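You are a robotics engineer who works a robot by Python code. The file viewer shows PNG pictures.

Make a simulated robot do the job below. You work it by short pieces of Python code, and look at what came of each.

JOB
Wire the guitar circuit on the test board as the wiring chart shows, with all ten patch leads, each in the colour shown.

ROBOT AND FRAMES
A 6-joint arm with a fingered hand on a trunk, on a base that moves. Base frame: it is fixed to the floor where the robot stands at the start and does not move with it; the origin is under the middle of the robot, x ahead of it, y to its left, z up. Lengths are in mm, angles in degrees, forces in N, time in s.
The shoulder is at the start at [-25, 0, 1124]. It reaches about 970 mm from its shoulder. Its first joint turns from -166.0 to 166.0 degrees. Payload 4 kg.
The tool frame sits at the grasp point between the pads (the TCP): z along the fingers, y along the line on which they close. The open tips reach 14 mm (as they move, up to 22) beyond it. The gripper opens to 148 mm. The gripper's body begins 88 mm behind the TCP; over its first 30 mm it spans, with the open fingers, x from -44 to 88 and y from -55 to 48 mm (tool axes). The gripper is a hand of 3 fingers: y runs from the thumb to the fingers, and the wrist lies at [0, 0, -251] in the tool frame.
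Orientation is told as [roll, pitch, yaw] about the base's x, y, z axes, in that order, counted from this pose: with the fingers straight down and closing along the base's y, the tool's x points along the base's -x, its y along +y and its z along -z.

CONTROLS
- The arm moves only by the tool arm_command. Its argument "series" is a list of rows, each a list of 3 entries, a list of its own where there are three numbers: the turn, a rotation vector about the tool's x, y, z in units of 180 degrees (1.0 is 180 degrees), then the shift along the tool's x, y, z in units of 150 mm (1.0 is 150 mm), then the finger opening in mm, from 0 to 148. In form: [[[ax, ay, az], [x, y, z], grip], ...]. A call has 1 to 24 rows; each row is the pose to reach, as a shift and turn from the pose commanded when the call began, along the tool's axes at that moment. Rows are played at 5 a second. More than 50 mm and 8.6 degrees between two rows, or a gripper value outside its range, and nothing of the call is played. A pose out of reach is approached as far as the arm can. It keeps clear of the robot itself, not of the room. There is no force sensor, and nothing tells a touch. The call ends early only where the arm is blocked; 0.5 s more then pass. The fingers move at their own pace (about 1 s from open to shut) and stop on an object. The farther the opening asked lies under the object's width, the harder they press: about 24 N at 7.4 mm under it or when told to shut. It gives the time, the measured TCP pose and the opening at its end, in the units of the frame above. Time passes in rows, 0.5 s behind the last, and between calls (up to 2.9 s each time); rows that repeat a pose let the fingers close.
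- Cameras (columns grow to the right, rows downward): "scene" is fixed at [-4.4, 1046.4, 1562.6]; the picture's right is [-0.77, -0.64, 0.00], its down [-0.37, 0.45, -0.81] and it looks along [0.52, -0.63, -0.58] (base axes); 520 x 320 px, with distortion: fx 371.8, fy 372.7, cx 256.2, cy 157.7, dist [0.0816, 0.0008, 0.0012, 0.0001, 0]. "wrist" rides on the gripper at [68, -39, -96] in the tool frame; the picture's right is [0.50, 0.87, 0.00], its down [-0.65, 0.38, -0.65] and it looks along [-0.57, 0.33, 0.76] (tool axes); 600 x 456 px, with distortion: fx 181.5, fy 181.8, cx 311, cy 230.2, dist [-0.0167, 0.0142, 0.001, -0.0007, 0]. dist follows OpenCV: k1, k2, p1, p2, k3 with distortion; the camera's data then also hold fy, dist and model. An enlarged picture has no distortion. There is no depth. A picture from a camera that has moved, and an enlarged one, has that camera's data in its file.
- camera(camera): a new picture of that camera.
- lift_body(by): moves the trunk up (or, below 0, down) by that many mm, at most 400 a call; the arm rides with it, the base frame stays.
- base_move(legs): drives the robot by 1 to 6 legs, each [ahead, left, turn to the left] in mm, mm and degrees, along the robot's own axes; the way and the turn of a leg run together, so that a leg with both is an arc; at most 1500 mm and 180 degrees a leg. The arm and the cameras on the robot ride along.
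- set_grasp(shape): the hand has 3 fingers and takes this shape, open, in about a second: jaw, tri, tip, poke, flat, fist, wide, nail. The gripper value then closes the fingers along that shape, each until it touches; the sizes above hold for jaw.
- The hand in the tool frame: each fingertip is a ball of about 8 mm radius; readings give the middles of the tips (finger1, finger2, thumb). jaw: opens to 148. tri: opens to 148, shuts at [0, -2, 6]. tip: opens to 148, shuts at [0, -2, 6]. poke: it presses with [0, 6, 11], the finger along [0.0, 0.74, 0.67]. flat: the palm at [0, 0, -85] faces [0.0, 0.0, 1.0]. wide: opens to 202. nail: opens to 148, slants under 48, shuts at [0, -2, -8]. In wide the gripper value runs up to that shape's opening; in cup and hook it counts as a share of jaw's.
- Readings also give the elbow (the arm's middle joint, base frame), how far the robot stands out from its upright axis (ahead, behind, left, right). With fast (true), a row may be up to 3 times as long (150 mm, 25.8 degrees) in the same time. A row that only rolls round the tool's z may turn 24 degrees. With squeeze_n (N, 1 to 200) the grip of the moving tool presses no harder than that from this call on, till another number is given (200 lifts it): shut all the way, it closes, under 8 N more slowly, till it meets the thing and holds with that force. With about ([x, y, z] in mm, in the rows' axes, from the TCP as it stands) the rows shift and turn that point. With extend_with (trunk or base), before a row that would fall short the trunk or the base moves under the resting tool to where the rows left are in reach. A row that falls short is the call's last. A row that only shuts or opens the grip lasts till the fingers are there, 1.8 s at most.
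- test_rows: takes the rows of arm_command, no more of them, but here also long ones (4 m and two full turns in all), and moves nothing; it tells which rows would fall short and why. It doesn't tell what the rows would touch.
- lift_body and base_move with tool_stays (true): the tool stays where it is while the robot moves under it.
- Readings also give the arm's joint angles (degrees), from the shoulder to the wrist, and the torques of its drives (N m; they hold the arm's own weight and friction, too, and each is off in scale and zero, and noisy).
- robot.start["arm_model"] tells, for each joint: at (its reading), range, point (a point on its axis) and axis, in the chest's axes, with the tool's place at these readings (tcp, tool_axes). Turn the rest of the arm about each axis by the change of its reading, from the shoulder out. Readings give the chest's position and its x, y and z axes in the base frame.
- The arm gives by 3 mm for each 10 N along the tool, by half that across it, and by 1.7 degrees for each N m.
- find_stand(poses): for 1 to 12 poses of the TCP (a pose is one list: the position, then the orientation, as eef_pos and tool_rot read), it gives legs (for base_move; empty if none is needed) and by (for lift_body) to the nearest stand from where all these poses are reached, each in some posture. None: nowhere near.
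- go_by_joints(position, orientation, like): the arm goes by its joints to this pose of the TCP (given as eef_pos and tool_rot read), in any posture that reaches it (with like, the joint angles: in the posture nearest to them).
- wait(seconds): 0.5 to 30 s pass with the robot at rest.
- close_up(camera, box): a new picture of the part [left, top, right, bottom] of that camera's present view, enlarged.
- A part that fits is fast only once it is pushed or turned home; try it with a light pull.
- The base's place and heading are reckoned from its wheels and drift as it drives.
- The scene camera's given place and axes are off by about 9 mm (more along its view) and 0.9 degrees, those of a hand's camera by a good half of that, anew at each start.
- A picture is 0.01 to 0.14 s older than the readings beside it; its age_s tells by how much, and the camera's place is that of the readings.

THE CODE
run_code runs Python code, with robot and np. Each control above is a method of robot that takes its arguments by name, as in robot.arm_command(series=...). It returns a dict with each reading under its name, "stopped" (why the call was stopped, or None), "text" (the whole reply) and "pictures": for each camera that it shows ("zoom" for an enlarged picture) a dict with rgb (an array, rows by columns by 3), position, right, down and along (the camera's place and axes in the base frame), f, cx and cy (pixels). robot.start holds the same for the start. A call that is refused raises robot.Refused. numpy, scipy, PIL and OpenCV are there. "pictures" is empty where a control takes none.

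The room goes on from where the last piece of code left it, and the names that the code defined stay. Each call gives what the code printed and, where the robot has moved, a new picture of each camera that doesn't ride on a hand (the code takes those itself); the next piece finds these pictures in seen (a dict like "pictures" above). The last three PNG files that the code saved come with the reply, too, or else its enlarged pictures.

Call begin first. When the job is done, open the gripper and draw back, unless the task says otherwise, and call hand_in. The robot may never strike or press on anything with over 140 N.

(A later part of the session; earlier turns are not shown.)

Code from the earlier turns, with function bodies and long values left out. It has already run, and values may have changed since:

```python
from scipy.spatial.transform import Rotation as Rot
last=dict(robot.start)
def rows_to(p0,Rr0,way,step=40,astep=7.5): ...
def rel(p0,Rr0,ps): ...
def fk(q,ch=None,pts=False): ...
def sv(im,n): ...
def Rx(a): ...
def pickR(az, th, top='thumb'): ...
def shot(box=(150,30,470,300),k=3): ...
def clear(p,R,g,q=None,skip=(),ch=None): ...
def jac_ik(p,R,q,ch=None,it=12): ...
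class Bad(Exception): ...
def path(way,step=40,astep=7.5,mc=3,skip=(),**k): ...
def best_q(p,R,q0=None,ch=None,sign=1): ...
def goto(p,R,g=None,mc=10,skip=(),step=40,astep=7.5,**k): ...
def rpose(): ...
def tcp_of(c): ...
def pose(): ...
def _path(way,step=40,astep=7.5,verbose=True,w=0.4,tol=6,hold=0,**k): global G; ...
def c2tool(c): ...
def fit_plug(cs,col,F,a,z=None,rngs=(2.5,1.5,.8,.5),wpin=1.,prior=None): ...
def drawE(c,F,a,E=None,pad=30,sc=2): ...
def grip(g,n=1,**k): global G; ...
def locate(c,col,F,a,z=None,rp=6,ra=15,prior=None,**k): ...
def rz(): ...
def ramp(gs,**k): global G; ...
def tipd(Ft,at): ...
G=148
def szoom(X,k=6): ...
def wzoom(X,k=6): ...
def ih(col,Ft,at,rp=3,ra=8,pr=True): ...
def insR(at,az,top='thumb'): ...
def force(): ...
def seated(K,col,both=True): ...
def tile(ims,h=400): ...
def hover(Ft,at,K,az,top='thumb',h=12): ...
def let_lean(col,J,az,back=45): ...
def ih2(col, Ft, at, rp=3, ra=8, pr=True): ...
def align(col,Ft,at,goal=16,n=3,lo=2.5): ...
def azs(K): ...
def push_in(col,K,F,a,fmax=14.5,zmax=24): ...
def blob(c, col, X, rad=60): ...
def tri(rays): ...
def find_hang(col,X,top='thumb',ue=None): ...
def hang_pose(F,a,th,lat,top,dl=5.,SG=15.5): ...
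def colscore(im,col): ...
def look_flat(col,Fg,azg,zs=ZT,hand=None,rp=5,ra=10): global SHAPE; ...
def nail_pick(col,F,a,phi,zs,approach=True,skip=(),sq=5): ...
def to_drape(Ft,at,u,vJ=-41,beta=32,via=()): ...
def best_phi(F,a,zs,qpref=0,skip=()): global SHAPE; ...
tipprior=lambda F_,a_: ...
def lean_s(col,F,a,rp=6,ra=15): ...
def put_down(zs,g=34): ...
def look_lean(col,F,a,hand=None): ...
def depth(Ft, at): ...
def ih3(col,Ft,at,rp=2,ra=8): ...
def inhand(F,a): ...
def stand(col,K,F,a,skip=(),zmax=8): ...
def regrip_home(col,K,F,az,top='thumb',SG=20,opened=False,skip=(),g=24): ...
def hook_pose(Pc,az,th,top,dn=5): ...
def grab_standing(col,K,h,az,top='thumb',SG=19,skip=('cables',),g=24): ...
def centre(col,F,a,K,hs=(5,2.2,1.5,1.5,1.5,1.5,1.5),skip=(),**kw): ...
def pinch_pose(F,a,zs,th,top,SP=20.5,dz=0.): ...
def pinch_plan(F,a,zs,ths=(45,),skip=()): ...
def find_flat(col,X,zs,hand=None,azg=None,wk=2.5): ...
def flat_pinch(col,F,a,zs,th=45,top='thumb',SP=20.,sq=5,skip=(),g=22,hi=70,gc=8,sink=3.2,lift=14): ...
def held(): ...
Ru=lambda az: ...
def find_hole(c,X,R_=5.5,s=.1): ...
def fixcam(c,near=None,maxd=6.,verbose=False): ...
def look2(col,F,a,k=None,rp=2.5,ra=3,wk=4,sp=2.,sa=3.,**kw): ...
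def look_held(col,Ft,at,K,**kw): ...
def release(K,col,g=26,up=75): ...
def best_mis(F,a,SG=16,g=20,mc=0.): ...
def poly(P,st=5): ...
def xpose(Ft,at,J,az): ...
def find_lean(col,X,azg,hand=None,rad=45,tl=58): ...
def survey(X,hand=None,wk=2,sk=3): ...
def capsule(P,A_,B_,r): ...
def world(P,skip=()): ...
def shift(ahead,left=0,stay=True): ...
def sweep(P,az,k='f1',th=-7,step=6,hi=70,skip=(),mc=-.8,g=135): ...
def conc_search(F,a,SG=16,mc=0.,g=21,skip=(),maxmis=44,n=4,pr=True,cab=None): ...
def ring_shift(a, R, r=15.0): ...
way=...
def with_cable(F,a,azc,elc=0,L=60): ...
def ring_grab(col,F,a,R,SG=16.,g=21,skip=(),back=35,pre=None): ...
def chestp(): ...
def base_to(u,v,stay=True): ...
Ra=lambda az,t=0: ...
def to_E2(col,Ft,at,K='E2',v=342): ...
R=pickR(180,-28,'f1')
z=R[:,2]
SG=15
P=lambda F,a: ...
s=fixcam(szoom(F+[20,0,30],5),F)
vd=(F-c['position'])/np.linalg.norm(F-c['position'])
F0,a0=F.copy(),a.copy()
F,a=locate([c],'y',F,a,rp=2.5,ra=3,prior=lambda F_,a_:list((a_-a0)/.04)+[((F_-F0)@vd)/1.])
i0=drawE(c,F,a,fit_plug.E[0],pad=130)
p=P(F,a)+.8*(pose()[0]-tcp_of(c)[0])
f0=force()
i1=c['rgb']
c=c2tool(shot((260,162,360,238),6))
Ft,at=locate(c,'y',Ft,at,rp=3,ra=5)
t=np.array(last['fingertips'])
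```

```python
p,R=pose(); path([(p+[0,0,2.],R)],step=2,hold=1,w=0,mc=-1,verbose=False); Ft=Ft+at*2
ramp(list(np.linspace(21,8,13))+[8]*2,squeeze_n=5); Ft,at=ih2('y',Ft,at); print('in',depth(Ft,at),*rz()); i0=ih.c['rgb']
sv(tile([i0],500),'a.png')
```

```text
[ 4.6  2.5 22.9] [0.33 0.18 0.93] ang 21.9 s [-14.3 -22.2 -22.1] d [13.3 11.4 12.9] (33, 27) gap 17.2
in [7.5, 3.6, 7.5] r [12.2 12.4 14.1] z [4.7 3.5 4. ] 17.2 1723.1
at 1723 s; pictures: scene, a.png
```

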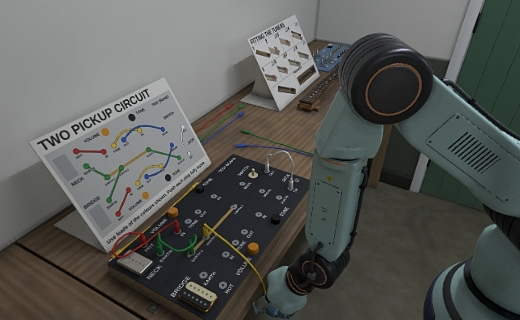

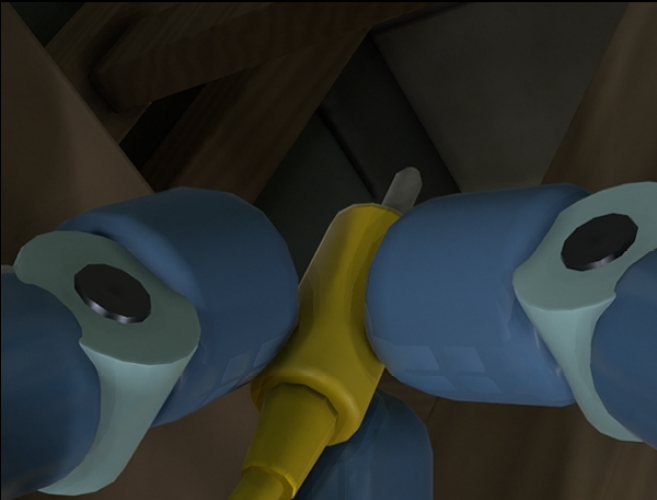

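```python
grip(6,3,squeeze_n=13); Ft,at=ih2('y',Ft,at); print(depth(Ft,at),*rz())
p,R=pose(); print(azs('BTI'),azs('BVT'))
path([(p+[-14,0,18],R),(p+[-30,-3,55],R)],step=12,w=0,mc=0)
for X,az in (([-78,335,930.],-130),([-45,250,975.],-90)):
    Rn=insR(at,az,'f1'); print(best_q(np.array(X),Rn))
goto(np.array([-75,335,925.]),insR(at,-130,'f1'),step=16,astep=5,mc=5)
Ft,at=ih2('y',Ft,at)
sv(tile([ih.c['rgb'],szoom(np.array([30,320,930.]),2.2)['rgb']],450),'a.png')
```

```text
[ 7.9  4.1 22.1] [0.88 0.05 0.48] ang 61.4 s [ -8.6 -23.2 -15.5] d [17.9  7.5 19. ] (27, 12) gap 15.2
[3.0, -7.5, 16.2] r [10.  10.4 12. ] z [2.3 4.7 5.3] 15.2 1724.1
119.52626431465137 124.61110437470249
at [-69.14 347.71 847.9 ] gap 15.6 q [ -35.   28.    0.  140. -133.   27.   46.] clr (12.3, 'bench', 14)
[  7.66  30.85   0.   138.22  92.51  62.23  90.62]
[ 12.03  37.22   0.   101.83  43.39  85.84 110.88]
Traceback (most recent call last):
  File "code246", line 6, in <module>
    goto(np.array([-75,335,925.]),insR(at,-130,'f1'),step=16,astep=5,mc=5)
    ~~~~^^^^^^^^^^^^^^^^^^^^^^^^^^^^^^^^^^^^^^^^^^^^^^^^^^^^^^^^^^^^^^^^^^
  File "code24", line 27, in goto
    return path(way,step=step*1.15,astep=min(8.4,astep*1.12),mc=mc,skip=skip,**k)
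  File "code22", line 74, in path
    if we>2 or worst[0]<mc or q[3]<12: raise Bad(f'refused: reach {we:.1f} clear {worst} jump {jump:.0f} q {q}')
                                       ^^^^^^^^^^^^^^^^^^^^^^^^^^^^^^^^^^^^^^^^^^^^^^^^^^^^^^^^^^^^^^^^^^^^^^^^^
Bad: refused: reach 0.0 clear (-7.4, 'tB', 35) jump 7 q [  7.57  31.87   0.   137.5   92.76  62.22  90.29]
at 1726 s; pictures: scene, 3140_zoom.png
```

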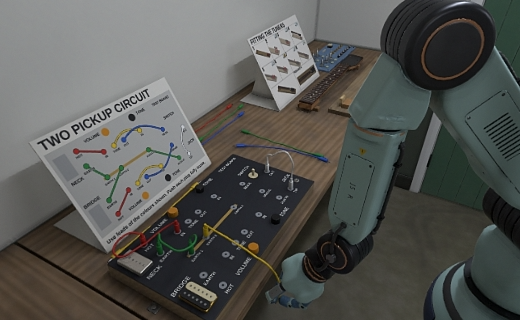

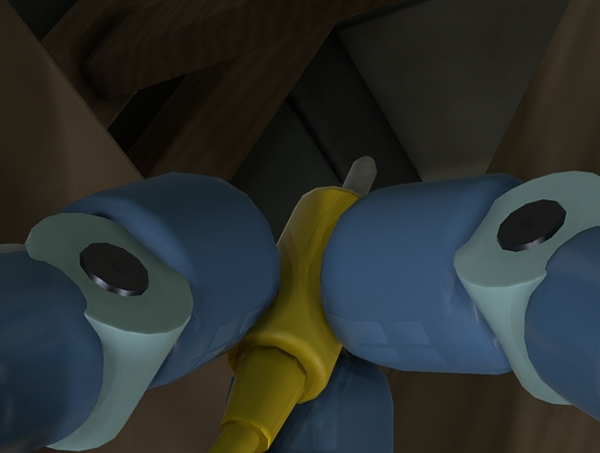

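```python
Ft,at=np.array([3.5,2.2,23.]),np.array([.27,.15,.95]); at/=np.linalg.norm(at)
Ft,at=ih2('y',Ft,at,rp=2.5,ra=6); print(depth(Ft,at),*rz())
sv(tile([drawE(ih.c,Ft,at,fit_plug.E[0],pad=200),szoom(np.array([30,320,880.]),2.2)['rgb']],500),'a.png')
```

```text
[ 3.7  2.5 23. ] [0.28 0.17 0.94] ang 19.4 s [-17.7 -20.5 -21.7] d [12.1  9.4 11.2] (37, 25) gap 15.6
[5.8, 3.8, 6.6] r [10.  10.4 12.3] z [2.3 4.7 4.2] 15.6 1725.7
at 1726 s; pictures: a.png
```

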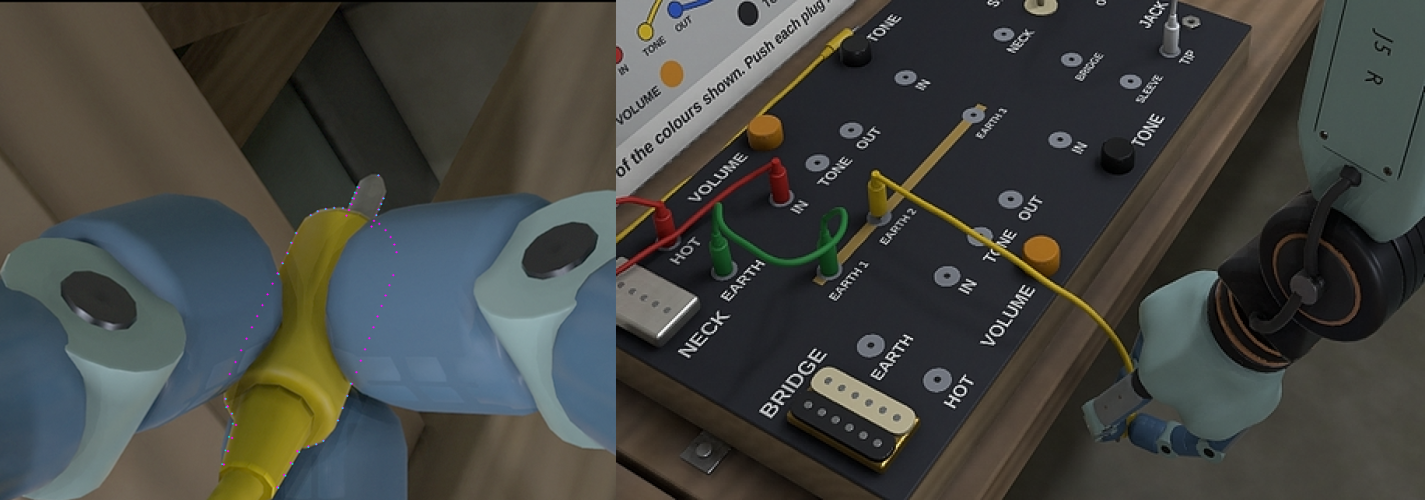

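```python
for X,az in (([-75,335,925.],-135),([-45,250,975.],-90)):
    Rn=insR(at,az,'f1'); print(best_q(np.array(X),Rn))
goto(np.array([-75,335,925.]),insR(at,-135,'f1'),step=16,astep=5,mc=5)
goto(np.array([-45,255,975.]),insR(at,-90,'f1'),step=16,astep=5,mc=5)
Ft,at=ih2('y',Ft,at,rp=2,ra=5)
ph,Rh=hover(Ft,at,'BTI',-65,'f1',h=12); print(ph,best_q(ph,Rh),clear(ph-[0,0,26],Rh,8)[:3])
sv(tile([ih.c['rgb'],szoom(np.array([30,280,950.]),2.2)['rgb']],450),'a.png')
```

```text
[-20.69  11.76   0.   138.15  45.52   7.42 169.33]
[ -0.63  11.51   0.   123.76  30.31  40.87 125.51]
at [-74.51 334.85 925.36] gap 5.8 q [-21.  12.   0. 138.  43.   8. 172.] clr (26.4, 'bench', 12)
at [-44.73 255.08 974.94] gap 5.8 q [ -2.  11.   0. 124.  31.  40. 126.] clr (55.0, 'vB', 22)
   [ 1.9  7.9 23.1] [0.1  0.42 0.9 ] ang 25.3 s [-15.4 -17.8 -23.7] d [10.6 10.2 10.2] (0, 0) gap 5.8
[ 68.68 194.94 950.14] [  8.06  24.61   0.   108.38  41.07  41.55  83.92] [(6.4, 'board', 0), (7.4, 'tB', 13), (21.0, 'cW', 30)]
at 1743 s; pictures: scene, a.png
```

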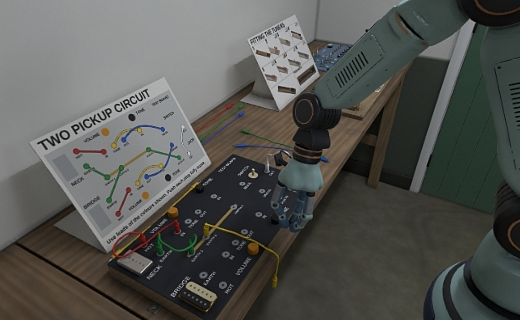

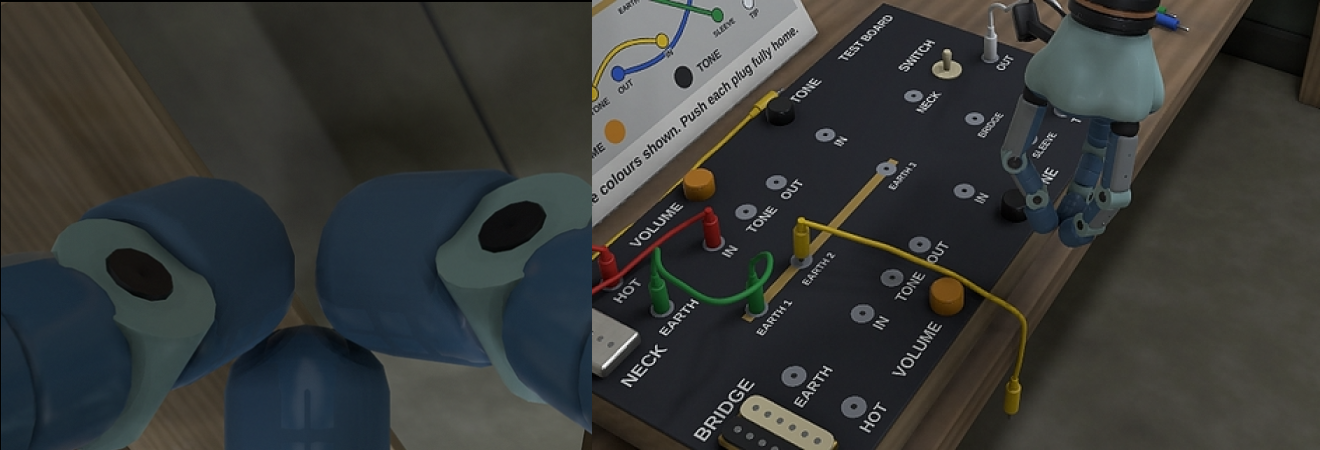

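```python
goto(np.array([-50,300,1000.]),pickR(180,-8,'f1'),40,verbose=False)
F,a=find_hang('y',[-33,310,790],top='f1')
for th,lat in ((-20,25),(-22,19),(-24,0),(-22,-19)):
    for top in ('thumb','f1'):
        R=Rx(lat)@pickR(180,th,top); p=F-a*13+ring_shift(a,R)-R[:,2]*6; q=best_q(p,R)
        print(th,lat,top,None if q is None else (q.round(),clear(p,R,21,q)[:2]),round(np.degrees(np.arccos(R[:,2]@a))))
```

```text
scene ray [-33. 302. 814.] 5.1
  tri [-23.3 286.  790.3] [1.9, 1.9]
  F [-24.56 284.07 780.42] az 47 tilt 2 (101, 55) [47, 54]
-20 25 thumb (array([  -3.,   38.,    0.,  134.,  133.,   31., -127.]), [(-14.1, 'bench', 4), (4.8, 'board', 3)]) 30
-20 25 f1 (array([ -3.,  38.,   0., 134., 133.,  31., 113.]), [(-14.1, 'bench', 14), (4.8, 'board', 13)]) 30
-22 19 thumb (array([  -7.,   37.,    0.,  136.,  149.,   28., -139.]), [(-12.6, 'bench', 4), (6.0, 'board', 3)]) 27
-22 19 f1 (array([ -7.,  37.,   0., 136., 149.,  28., 101.]), [(-12.6, 'bench', 14), (6.0, 'board', 13)]) 27
-24 0 thumb None 23
-24 0 f1 (array([ -20.,   36.,    0.,  135., -154.,   23.,   52.]), [(-10.1, 'bench', 15), (7.3, 'board', 13)]) 23
-22 -19 thumb (array([-31.,  39.,   0., 127., -99.,  31., 122.]), [(-12.7, 'bench', 14), (5.9, 'board', 3)]) 29
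-22 -19 f1 (array([-31.,  39.,   0., 127., -99.,  31.,   2.]), [(-12.7, 'bench', 24), (5.9, 'board', 13)]) 29
at 1753 s; pictures: scene, a.png
```

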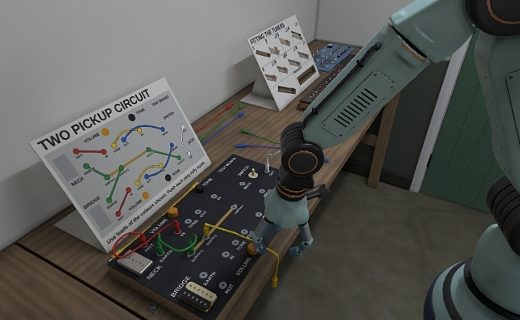

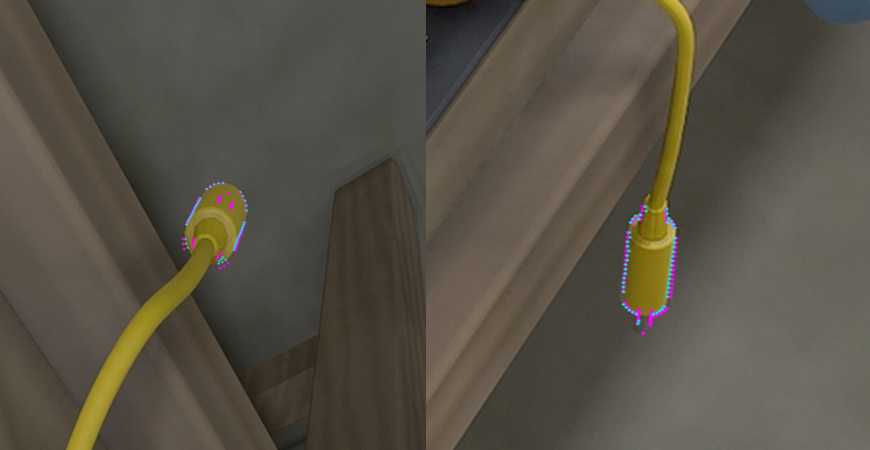

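```python
print([ (j.get('range')) for j in (robot.start['arm_model']['joints'] if isinstance(robot.start['arm_model'],dict) and 'joints' in robot.start['arm_model'] else [])]); print(robot.start['arm_model'].keys() if isinstance(robot.start['arm_model'],dict) else type(robot.start['arm_model']))
for th in (-34,-38,-42,-46):
  for lat in (0,-15,15):
    for top in ('f1',):
        R=Rx(lat)@pickR(180,th,top); p=F-a*14+ring_shift(a,R)-R[:,2]*6; q=best_q(p,R)
        print(th,lat,top,None if q is None else q.round(),clear(p,R,21)[:2],round(np.degrees(np.arccos(R[:,2]@a))))
sv(let_lean.s['rgb'],'a.png')
```

```text
[]
dict_keys(['at', 'range', 'point', 'axis', 'slides', 'tcp', 'tool_axes'])
-34 0 f1 [ -23.   39.    0.  140. -158.   41.   59.] [(-4.5, 'bench', 14), (8.8, 'board', 10)] 33
-34 -15 f1 [ -31.   41.    0.  135. -129.   42.   34.] [(-7.2, 'bench', 23), (8.2, 'board', 20)] 36
-34 15 f1 None [(-7.1, 'bench', 13), (8.4, 'board', 10)] 35
-38 0 f1 [ -23.   41.    0.  142. -159.   48.   61.] [(-1.9, 'bench', 14), (9.5, 'board', 10)] 37
-38 -15 f1 [ -32.   43.    0.  137. -133.   48.   40.] [(-5.5, 'bench', 23), (8.8, 'board', 20)] 40
-38 15 f1 None [(-5.3, 'bench', 13), (9.0, 'board', 10)] 39
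-42 0 f1 [ -24.   44.    0.  143. -159.   56.   63.] [(0.4, 'bench', 13), (10.3, 'board', 10)] 41
-42 -15 f1 [ -32.   45.    0.  138. -136.   54.   44.] [(-3.6, 'bench', 23), (9.5, 'board', 20)] 43
-42 15 f1 None [(-3.4, 'bench', 13), (9.7, 'board', 10)] 43
-46 0 f1 [ -25.   47.    0.  143. -158.   63.   64.] [(2.0, 'bench', 13), (11.2, 'board', 10)] 45
-46 -15 f1 [ -33.   48.    0.  139. -139.   61.   47.] [(-1.6, 'bench', 23), (10.3, 'board', 20)] 47
-46 15 f1 None [(-1.3, 'bench', 13), (10.5, 'board', 10)] 46
at 1753 s; pictures: a.png
```

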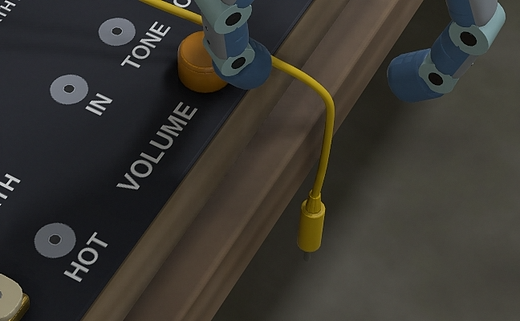

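```python
def hang_grab(col,F,a,R,SG=13,g=21,du=0.,mcf=-1):
    z=R[:,2]; P=lambda F,a:F-a*SG+ring_shift(a,R)-z*6+[du,0,0]; p=P(F,a)
    goto(np.array([p[0]-50,p[1],935.]),pose()[1],30,verbose=False)
    goto(p-z*75+[-8,0,10],R,g,astep=6,mc=4,verbose=False); path([(p-z*45,R)],step=12,hold=2,w=.6,mc=0,verbose=False)
    c=wzoom(F-a*15,4); s=fixcam(szoom(F+[20,0,30],5),F); F0=F.copy()
    F,a=locate([c,s],col,F,a,rp=3,ra=8); print('  look',(F-F0).round(1),a.round(2),fit_plug.info); ims=[drawE(c,F,a,fit_plug.E[0],pad=130),drawE(s,F,a,fit_plug.E[1],pad=100)]
    if np.linalg.norm(F-F0)>6: sv(tile(ims,400),'a.png'); raise Bad('moved')
    p=P(F,a)+.8*(pose()[0]-tcp_of(c)[0]); path([(p-z*20,R)],step=8,hold=1,w=0,mc=mcf,verbose=False)
    c=wzoom(F-a*15,4); vd=(F-c['position'])/np.linalg.norm(F-c['position']); F0,a0=F.copy(),a.copy()
    F,a=locate([c],col,F,a,rp=2.5,ra=3,prior=lambda F_,a_:list((a_-a0)/.04)+[((F_-F0)@vd)/1.]); print('  look',(F-F0).round(1),a.round(2),fit_plug.info); ims.append(drawE(c,F,a,fit_plug.E[0],pad=130))
    p=P(F,a)+.8*(pose()[0]-tcp_of(c)[0]); print('  clr',clear(p,R,g)[:2])
    f0=force(); path([(p,R)],step=5,hold=2,w=0,mc=mcf,verbose=False); print('  contact',round(force()-f0,1),(rpose()[0]-p).round(1))
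    Ft,at=R.T@(F-p),R.T@a
    c=c2tool(shot((260,162,360,238),6)); Ft,at=locate(c,col,Ft,at,rp=3,ra=5); t=np.array(last['fingertips'])
    print('  ',Ft.round(1),at.round(2),'s',((t-Ft)@at).round(1),'d',tipd(Ft,at),fit_plug.info); ims.append(drawE(c,Ft,at,fit_plug.E[0],pad=200))
    sv(tile(ims,380),'a.png'); return Ft,at
Ft,at=hang_grab('y',F,a,pickR(180,-39,'f1'),SG=13.5,g=19,du=-1.5,mcf=-2)
```

```text
Traceback (most recent call last):
  File "code251", line 17, in <module>
    Ft,at=hang_grab('y',F,a,pickR(180,-39,'f1'),SG=13.5,g=19,du=-1.5,mcf=-2)
          ~~~~~~~~~^^^^^^^^^^^^^^^^^^^^^^^^^^^^^^^^^^^^^^^^^^^^^^^^^^^^^^^^^
  File "code251", line 4, in hang_grab
    goto(p-z*75+[-8,0,10],R,g,astep=6,mc=4,verbose=False); path([(p-z*45,R)],step=12,hold=2,w=.6,mc=0,verbose=False)
    ~~~~^^^^^^^^^^^^^^^^^^^^^^^^^^^^^^^^^^^^^^^^^^^^^^^^^
  File "code24", line 15, in goto
    if q1 is None: raise Bad('no ik')
                   ^^^^^^^^^^^^^^^^^^
Bad: no ik
at 1754 s; pictures: scene
```

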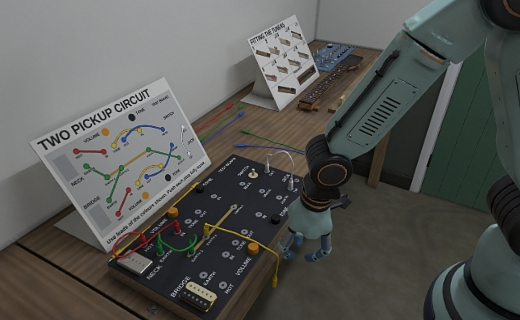

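```python
print(robot.start['arm_model']['range'])
base_to(-545,150)
F,a=find_hang('y',F+[0,0,13],top='f1')
R=pickR(180,-39,'f1'); p=F-a*13.5-R[:,2]*6
print(best_q(p,R),best_q(p-R[:,2]*75+[-8,0,10],R))
```

```text
[[-164.0, 164.0], [-84.0, 118.0], [0.0, 0.0], [2.0, 147.0], [-164.0, 164.0], [-115.0, 115.0], [-172.0, 172.0]]
  base None [-98.3, 358.0, 8.7] chest [-545.  150. 1128.] tcp [-81. 284. 934.]
  scene ray [-25. 285. 789.] 5.2
  tri [-23.7 286.7 791.5] [1.7, 1.7]
  F [-24.72 284.03 780.29] az 34 tilt 1 (104, 49) [50, 54]
[ -22.59   42.46    0.    129.24 -155.     39.05   54.94] [ -26.92   29.05    0.    141.43 -149.26   38.29   53.06]
at 1757 s; pictures: scene, a.png
```

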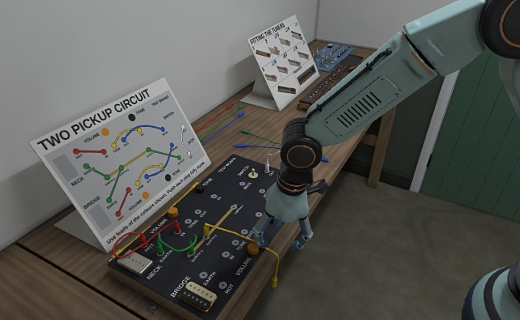

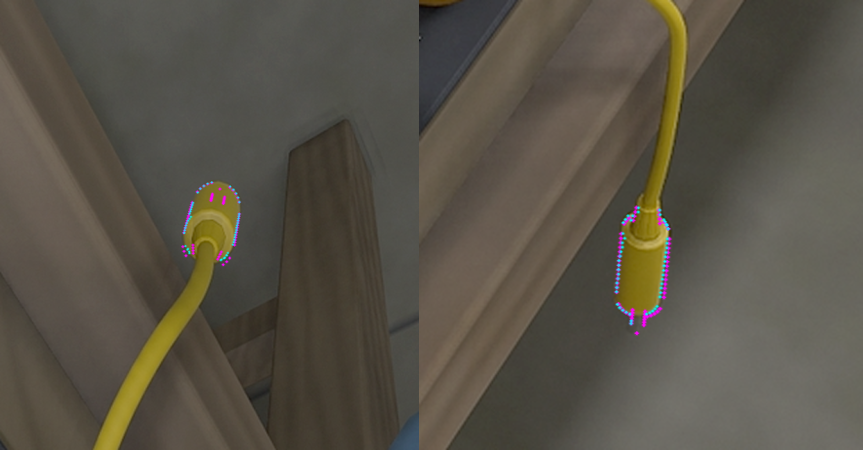

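```python
Ft,at=hang_grab('y',F,a,pickR(180,-39,'f1'),SG=13.5,g=19,du=-1.5,mcf=-2)
```

```text
look [ 0.5 -0.3 -2.4] [ 0.02  0.04 -1.  ] (101, 81)
  look [-0.5 -0.2 -0.5] [ 0.02  0.04 -1.  ] (56, 55)
  clr [(1.1, 'bench', 14), (12.1, 'board', 10)]
  contact -1.8 [-0.9  0.5 -0.3]
   [ 4.   3.3 19. ] [0.52 0.34 0.79] s [ -2.5 -18.  -19.6] d [17.7 16.1 15.4] (52, 49)
at 1764 s; pictures: scene, a.png
```

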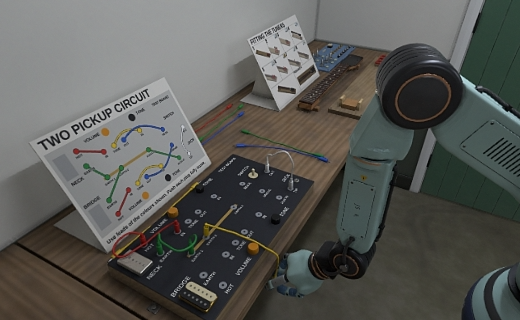

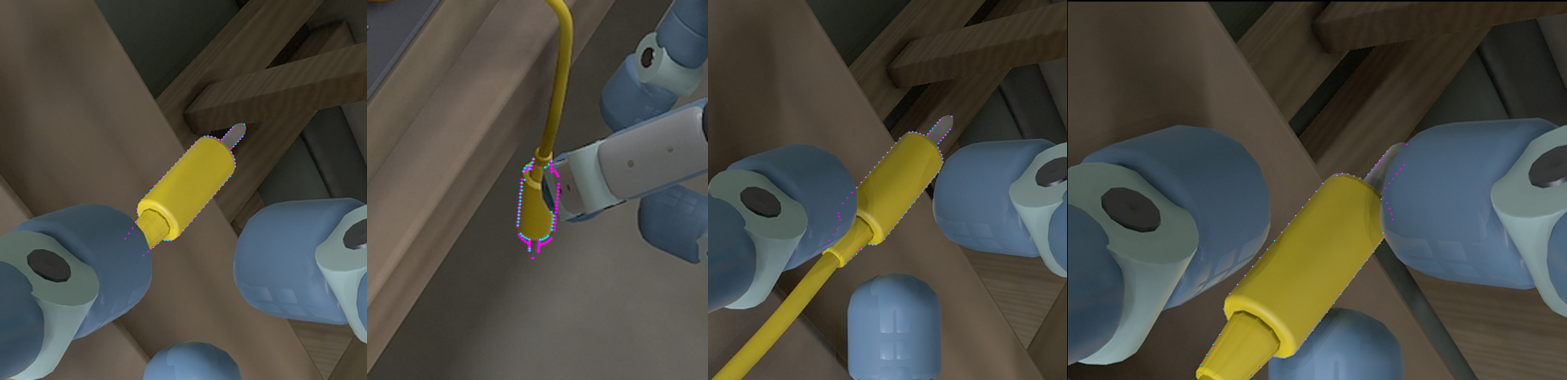

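```python
ramp(list(np.linspace(19,8,12))+[8]*2,squeeze_n=5); Ft,at=ih2('y',Ft,at,ra=8); print('in',depth(Ft,at),*rz())
sv(drawE(ih.c,Ft,at,fit_plug.E[0],pad=200),'a.png')
```

```text
[ 4.1  3.  18.8] [0.43 0.27 0.86] ang 30.3 s [ -9.  -17.8 -18.7] d [12.9 11.6 12.5] (39, 31) gap 13.0
in [7.6, 2.6, 8.0] r [11.7 13.  13.7] z [4.5 4.5 4.2] 13.0 1767.3
at 1767 s; pictures: scene, a.png
```

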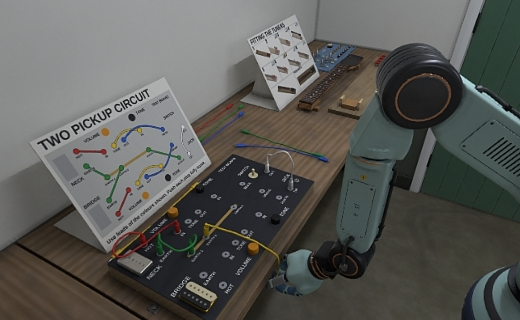

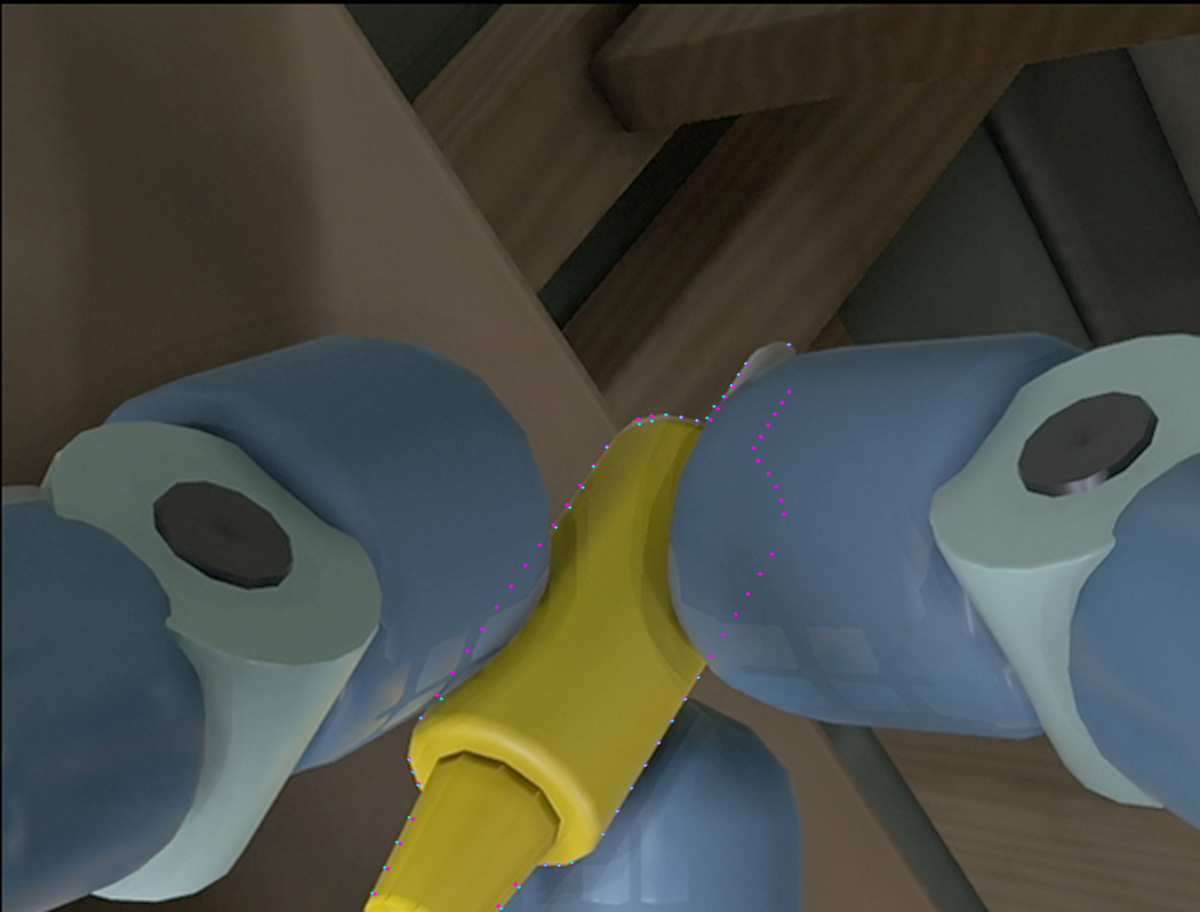

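```python
p,R=pose()
path([(p+[-10,0,14],R),(p+[-22,0,50],R)],step=10,w=0,mc=-1); Ft,at=ih2('y',Ft,at,ra=8); print('in',depth(Ft,at),*rz()); i0=drawE(ih.c,Ft,at,fit_plug.E[0],pad=200)
grip(6,3,squeeze_n=10); Ft,at=ih2('y',Ft,at,ra=8); print('in',depth(Ft,at),*rz())
sv(tile([i0,drawE(ih.c,Ft,at,fit_plug.E[0],pad=200),szoom(np.array([30,300,880.]),2.5)['rgb']],420),'a.png')
```

```text
at [-53.88 283.52 845.59] gap 12.9 q [ -25.   34.    0.  136. -152.   37.   53.] clr (6.0, 'bench', 23)
   [ 3.6  2.7 19.2] [0.39 0.25 0.89] ang 27.3 s [ -9.1 -17.8 -18.1] d [12.4 11.5 11.9] (36, 27) gap 12.9
in [7.1, 3.0, 7.6] r [11.3 13.  13.1] z [5.5 4.5 4.9] 12.9 1769.0
   [ 3.3  2.3 19.4] [0.37 0.23 0.9 ] ang 26.0 s [-10.3 -17.3 -17.9] d [12.8 10.7 11.7] (36, 28) gap 12.2
in [6.9, 2.9, 7.7] r [11.  12.  13.1] z [4.5 4.8 4.9] 12.2 1769.8
at 1770 s; pictures: scene, a.png
```

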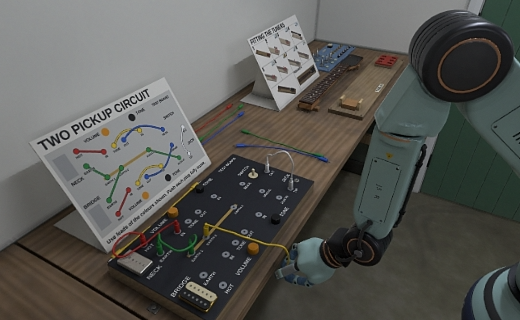

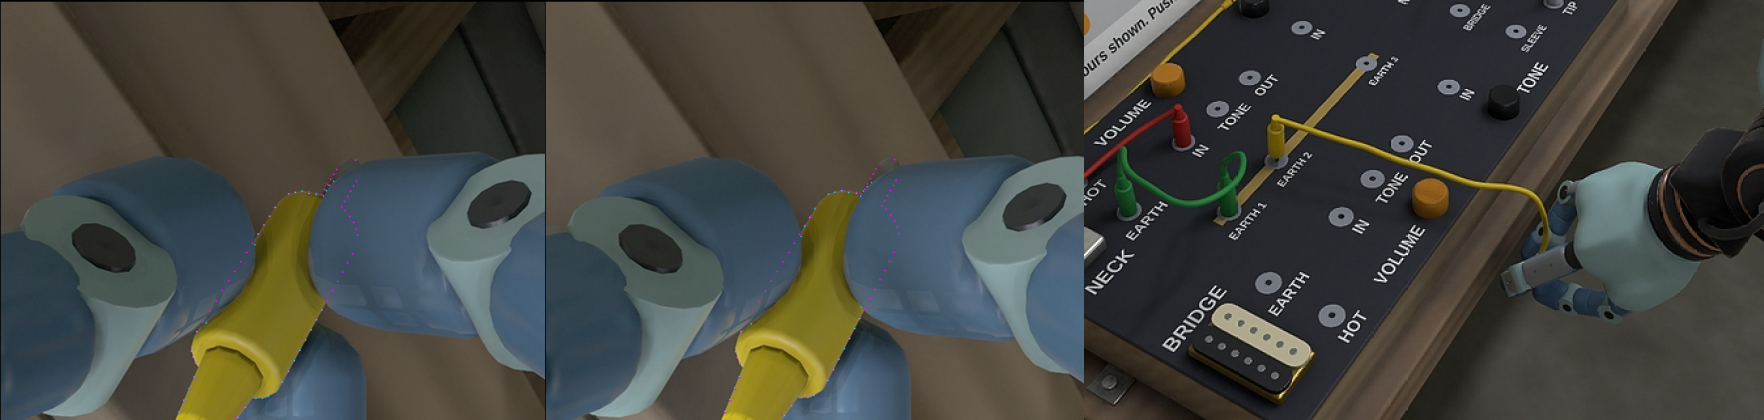

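```python
def qtrace(way):
    p0,R0_=pose(); q=np.array(last['joint angles']); ps=rows_to(p0,R0_,[(np.array(w[0],float),w[1],G) for w in way],14,4); out=[]
    for p,R,g in ps:
        q,e=jac_ik(p,R,q); out.append(np.r_[q,e])
    out=np.array(out); print('  n',len(out),'min q5',out[:,5].min().round(),'maxstep',np.abs(np.diff(out[:,:7],axis=0)).max(0).round(),'err',out[:,7].max().round(1),'end',out[-1,:7].round()); return out
for az in (180,150,120,210):
    ph,Rh=hover(Ft,at,'BTI',az,'f1',h=12); print(az,best_q(ph,Rh).round(),clear(ph-[0,0,25],Rh,8)[:3])
ph,Rh=hover(Ft,at,'BTI',180,'f1',h=12)
way=[((-58,284,895),Rx(-22)@pickR(180,-30,'f1')),((-45,275,960),Rx(-26)@pickR(180,-18,'f1')),((10,240,985),Rx(-16)@pickR(180,-18,'f1')),(ph+[0,0,25],Rh),(ph,Rh)]
print(qtrace(way)[:,4:7].round().T)
sv(ih.c['rgb'],'a.png')
```

```text
180 [ -8.  25.   0. 110. -21.  13. -94.] [(-5.8, 'tB', 3), (0.5, 'board', 0), (40.5, 'bench', 0)]
150 [-14.  28.   0. 105. -45.  29. -40.] [(0.5, 'board', 0), (4.7, 'tB', 3), (40.5, 'bench', 0)]
120 [-17.  34.   0.  93. -39.  48. -17.] [(0.5, 'board', 0), (17.5, 'tB', 22), (38.5, 'vB', 6)]
Traceback (most recent call last):
  File "code256", line 7, in <module>
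    ph,Rh=hover(Ft,at,'BTI',az,'f1',h=12); print(az,best_q(ph,Rh).round(),clear(ph-[0,0,25],Rh,8)[:3])
                                                    ^^^^^^^^^^^^^^^^^^^
AttributeError: 'NoneType' object has no attribute 'round'
at 1770 s; pictures: none, as the robot has not moved
```

```python
for az in (-60,-45,-75):
    ph,Rh=hover(Ft,at,'BTI',az,'f1',h=12); print(az,best_q(ph,Rh).round(),clear(ph-[0,0,22],Rh,8)[:3])
ph,Rh=hover(Ft,at,'BTI',-60,'f1',h=12)
way=[((-58,284,895),Rx(-22)@pickR(180,-30,'f1')),((-45,275,960),Rx(-24)@pickR(180,-10,'f1')),((-15,250,985),pickR(200,0,'f1')),((20,215,985),pickR(260,-8,'f1')),(ph+[0,0,25],Rh),(ph,Rh)]
print(qtrace(way)[:,4:7].round().T)
sv(ih.c['rgb'],'a.png')
```

```text
-60 [  4.  46.   0.  67.  23.  75. 106.] [(3.5, 'board', 0), (16.0, 'tB', 11), (19.5, 'cW', 30)]
-45 [ 2. 50.  0. 58. 18. 83. 97.] [(3.5, 'board', 0), (18.2, 'tB', 11), (31.3, 'cW', 30)]
-75 [  5.  42.   0.  76.  28.  67. 115.] [(3.5, 'board', 0), (11.7, 'cW', 30), (14.7, 'tB', 12)]
  n 49 min q5 32.0 maxstep [ 2.  2.  0.  4. 12.  4. 12.] err 289.2 end [   4.   46.    0.   67.   23.   75. -171.]
[[-142. -130. -118. -107.  -97.  -88.  -78.  -68.  -59.  -51.  -45.  -40.  -36.  -32.  -27.  -22.  -17.  -12.   -7.   -2.   -2.   -1.   -1.    0.    1.    1.    2.
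     3.    4.    5.    5.    6.    7.    8.    9.    9.   12.   14.   15.   17.   18.   20.   21.   21.   22.   23.   23.   23.   23.]
 [  34.   32.   32.   32.   34.   37.   37.   38.   40.   43.   47.   51.   49.   47.   46.   46.   46.   47.   48.   50.   50.   49.   49.   49.   48.   48.   48.
    48.   48.   48.   48.   49.   49.   49.   50.   50.   52.   53.   55.   58.   60.   63.   65.   68.   71.   74.   78.   77.   75.]
 [  43.   32.   20.    8.   -3.  -12.  -23.  -34.  -44.  -52.  -59.  -65.  -72.  -80.  -87.  -95. -104. -112. -120. -127. -131. -136. -141. -145. -150. -155. -160.
  -164. -169. -171. -171. -171. -171. -171. -171. -171. -171. -171. -171. -171. -171. -171. -171. -171. -171. -171. -171. -171. -171.]]
at 1770 s; pictures: a.png
```

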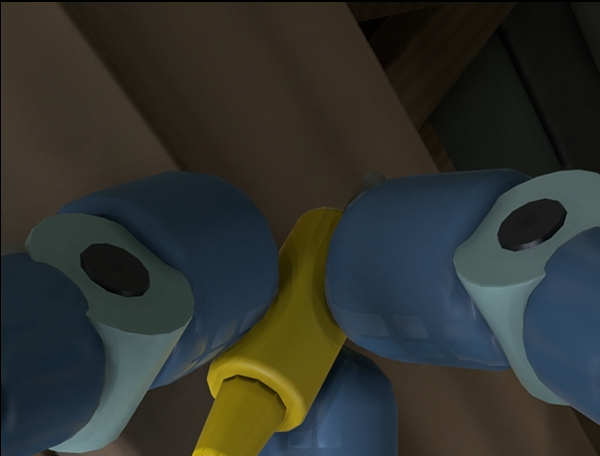

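```python
def jway(p,R,q1,step=12,astep=4.):
    q0=np.array(last['joint angles']); p0,R0_=pose(); N=300; way=[]; pc,Rc=p0,R0_; qs=[]
    for i in range(1,N+1):
        t=i/N; q=q0+(q1-q0)*t; RR=fk(q)[1]; pp=p0+(p-p0)*t
        if i==N: way.append((p,R))
        elif np.linalg.norm(pp-pc)>step or np.degrees(Rot.from_matrix(Rc.T@RR).magnitude())>astep: way.append((pp,RR)); pc,Rc=pp,RR
    return way
def jway2(p,R,q1,step=12,astep=4.):
    # TCP on a straight line, wrist joints interpolated, the three arm joints solved for the position
    q0=np.array(last['joint angles']); p0,R0_=pose(); N=120; way=[]; pc,Rc=p0,R0_; q=q0.copy(); e0=p0-fk(q0)[0]
    for i in range(1,N+1):
        t=i/N; q[4:]=(q0+(q1-q0)*t)[4:]; pp=p0+(p-p0)*t
        for it in range(3):
            f=fk(q)[0]; J=np.stack([(fk(q+np.eye(7)[j]*.1)[0]-f)/.1 for j in (0,1,3)],1); q[[0,1,3]]+=np.linalg.solve(J,pp-f)
        RR=fk(q)[1]
        if i==N: way.append((p,R))
        elif np.linalg.norm(pp-pc)>step or np.degrees(Rot.from_matrix(Rc.T@RR).magnitude())>astep: way.append((pp,RR)); pc,Rc=pp,RR
    return way
p1,R1=np.array([-50,270,955.]),pickR(240,-24,'f1')
q1=best_q(p1,R1,sign=-1); print(q1, best_q(ph,Rh,sign=-1), last['joint angles'])
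way=jway2(p1,R1,q1,step=8,astep=3); print(len(way)); print(qtrace(way)[:,4:7].round().T)
print(min(clear(w[0],w[1],8)[0] for w in way))
p0,R0_=pose(); print(robot.test_rows(series=rel(p0,R0_,[(w[0],w[1],G) for w in way[::2]][:24]))['text'])
sv(ih.c['rgb'],'a.png')
```

```text
[  -5.89   16.85    0.    121.37 -135.12  -27.21  -34.76] [   3.56   46.13    0.     66.93 -157.12  -75.34  -73.94] [-24.6, 33.7, 0.0, 135.9, -151.9, 37.4, 53.2]
20
  n 20 min q5 -27.0 maxstep [1. 2. 0. 1. 4. 3. 7.] err 0.2 end [  -6.   17.    0.  121. -135.  -27.  -35.]
[[-151. -150. -149. -149. -148. -147. -146. -145. -144. -144. -144. -145. -141. -140. -139. -138. -138. -137. -136. -135.]
 [  34.   31.   28.   24.   21.   18.   15.   12.    8.    5.    2.   -1.   -5.   -8.  -11.  -14.  -18.  -21.  -24.  -27.]
 [  49.   44.   40.   36.   31.   27.   22.   18.   14.   10.    6.    4.   -3.   -8.  -13.  -17.  -22.  -26.  -30.  -35.]]
(15.2, 'bench', 20)
every row is in reach
fingertips at the last pose, as now bent (base frame): [[312.0, 548.0, 940.0], [308.0, 567.0, 947.0], [328.0, 559.0, 947.0]]
at 1770 s; pictures: scene, a.png
```

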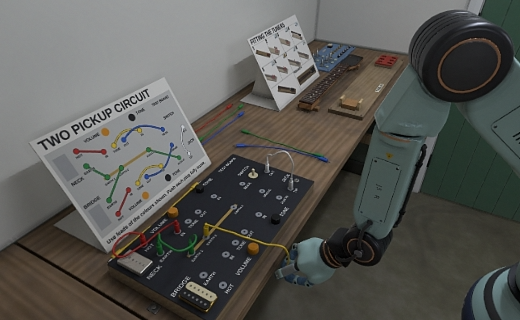

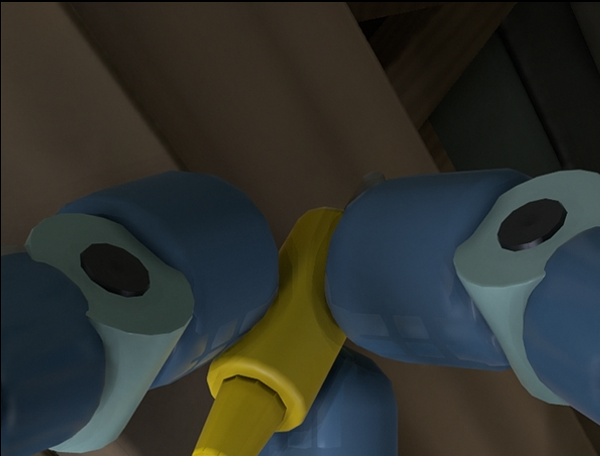

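```python
t0=last['t']; print(_path(way,step=14,astep=5,w=0)); print(last['t']-t0,last['joint angles'])
Ft,at=ih2('y',Ft,at,ra=6); print('in',depth(Ft,at),*rz())
sv(tile([drawE(ih.c,Ft,at,fit_plug.E[0],pad=200),szoom(np.array([30,300,930.]),2.5)['rgb']],420),'a.png')
```

```text
True
4.5 [-5.9, 16.8, 0.0, 121.3, -135.1, -27.2, -34.7]
   [ 2.9  2.  19.9] [0.35 0.19 0.92] ang 23.6 s [-11.1 -17.7 -17.8] d [13.1 10.3 12.2] (30, 26) gap 13.7
in [6.6, 2.9, 8.0] r [11.  12.  13.1] z [4.5 4.8 4.9] 13.7 1774.3
at 1774 s; pictures: scene, a.png
```

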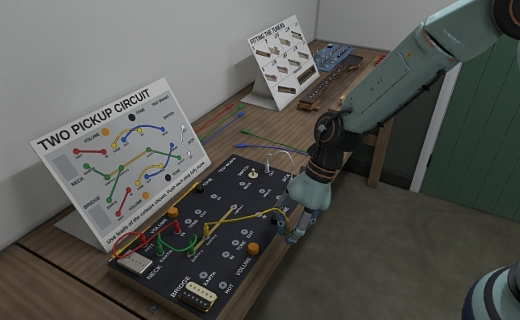

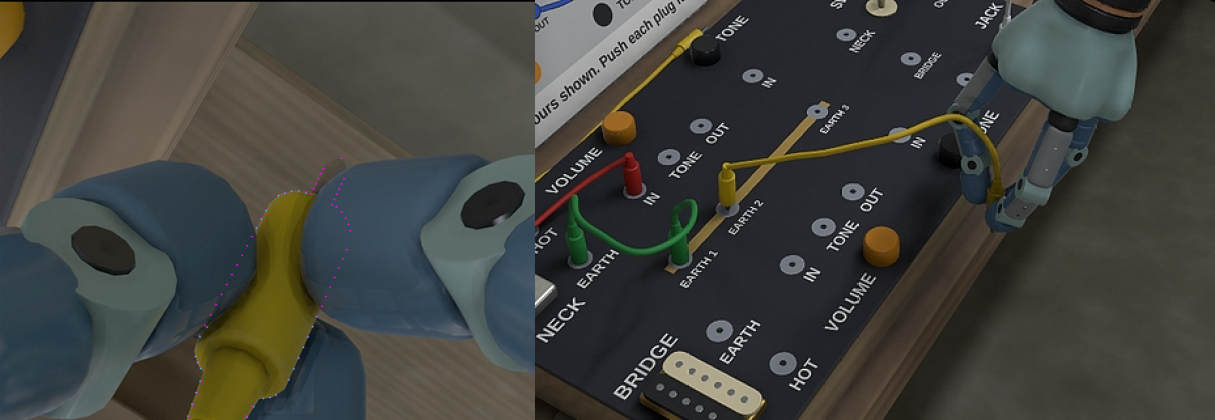

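```python
ph,Rh=hover(Ft,at,'BTI',-70,'f1',h=12)
q1=best_q(ph+[0,0,35],Rh,sign=-1); print(q1)
way=jway2(ph+[0,0,35],Rh,q1,step=10,astep=4); qtrace(way)
path(way+[(ph,Rh)],step=12,astep=5,hold=2,w=.6)
F,a=look_held('y',Ft,at,'BTI')
sv(tile([szoom(np.array([80,260,930.]),3)['rgb'],drawE(look2.c,F,a,look2.E[0],pad=70),drawE(look2.s,F,a,look2.E[1],pad=40)],400),'a.png')
```

```text
[   3.39   40.59    0.     70.78 -157.4   -73.15  -63.69]
  n 16 min q5 -73.0 maxstep [1. 2. 0. 5. 2. 3. 2.] err 0.2 end [   3.   41.    0.   71. -157.  -73.  -64.]
at [ 73.01 193.41 945.68] gap 11.4 q [   3.   43.    0.   72. -157.  -70.  -65.] clr (24.8, 'cW', 9)
  tip [ 2.  -0.4 12.1] axis [-0.07  0.09 -0.99] (82, 54) [31, 51] fix [ 1.2 -3.1]
at 1778 s; pictures: scene, a.png
```

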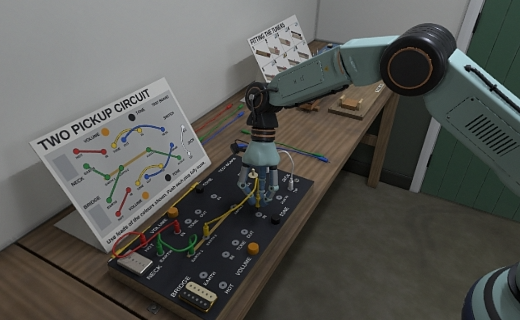

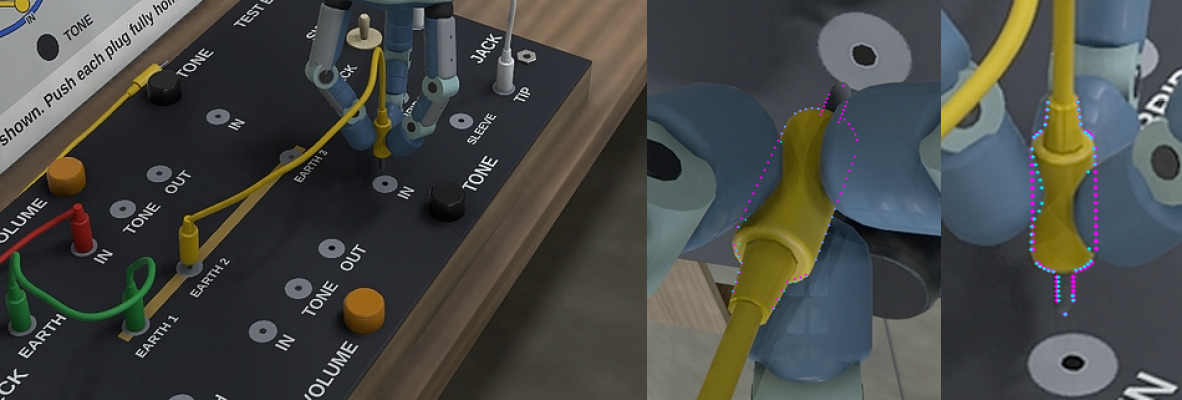

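```python
F,a=stand('y','BTI',F,a,skip=('cables',),zmax=8); print(last['joint angles'],rz())
```

```text
tip [0.4 0.4 4.9] axis [ 0.02 -0.   -1.  ] (82, 62) [31, 51] fix [ 1.4 -2.8]
  tip [-0.  -1.   2.8] axis [ 0.02 -0.02 -1.  ] (78, 60) [29, 49] fix [ 1.7 -3.1]
  tip [-0.4 -0.   0.7] axis [ 0.01 -0.02 -1.  ] (71, 51) [28, 43] fix [ 0.7 -1.5]
  push  2:1.2 4:2.8 7:3.2 9:3.2
  tip [-0.1 -0.2 -6.9] axis [ 0.02 -0.01 -1.  ] (73, 59) [29, 44] fix [ 0.5 -2.4]
[1.1, 40.8, 0.0, 78.7, -160.3, -60.0, -63.6] ('r', array([ 9.2, 12. , 13.1]), 'z', array([3.7, 4.8, 4.9]), 12.4, 1783.9)
at 1784 s; pictures: scene, a.png
```

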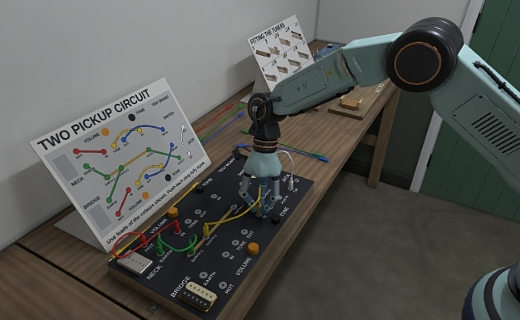

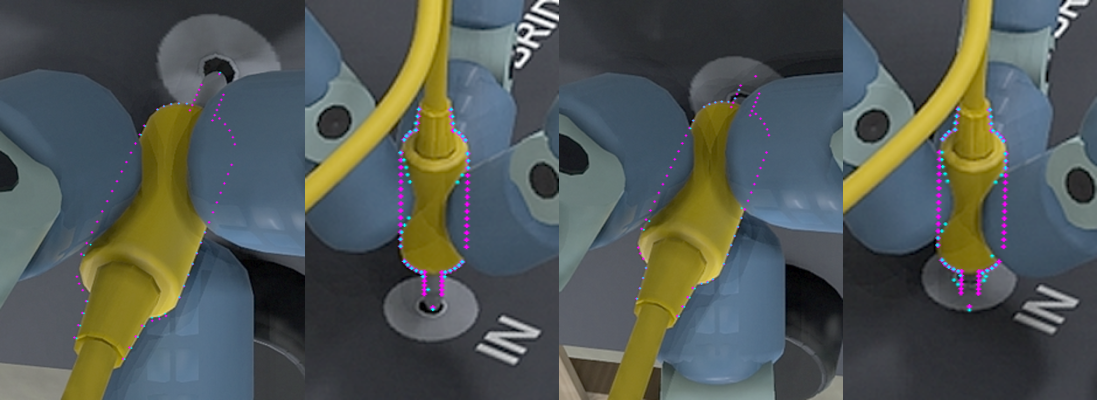

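```python
grip(4,3,squeeze_n=15); print(rz())
z,f=push_in('y','BTI',F,a,fmax=13.5,zmax=20); h=seated('BTI','y',both=False)
sv(tile(push_in.ims+[seated.im],400),'a.png')
```

```text
('r', array([ 9.2, 12. , 12. ]), 'z', array([3.7, 4.8, 4.6]), 13.1, 1785.0)
  push  9:3.0 12:5.2 13:7.9 15:9.4 16:6.7 18:9.2 19:12.0 21:13.1
  seated BTI [-0.14 -0.07  0.1 ] [ 0.01 -0.01 -1.  ] (38, 28)
at 1793 s; pictures: scene, a.png
```

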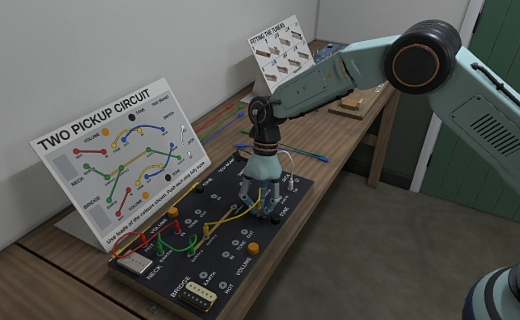

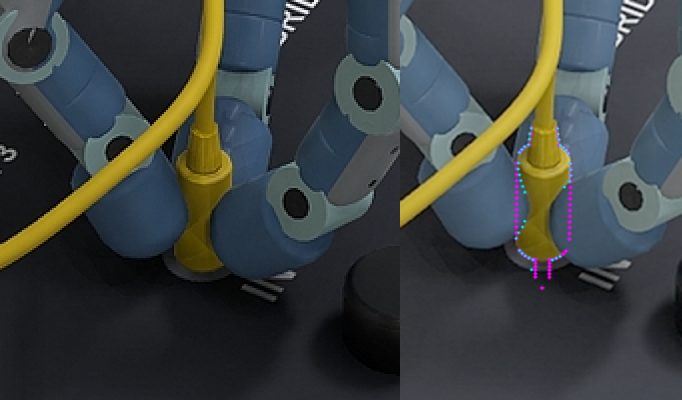

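```python
h=release('BTI','y',g=26,up=110); i0=seated.im
sv(tile([i0,szoom(np.array([90,260,930.]),3)['rgb'],wzoom(np.array([90,250,930.]),1.6)['rgb']],380),'a.png'); print(last['joint angles'])
```

```text
snag? 40 [ 0.18 -1.34 -4.7 ]
  snag? 110 [-0.1  -1.61 -4.18]
  seated BTI [-0.19  0.09 -0.25] [-0.01  0.01 -1.  ] (108, 89)
[1.2, 33.7, 0.0, 74.9, -162.0, -70.2, -59.8]
at 1799 s; pictures: scene, a.png
```

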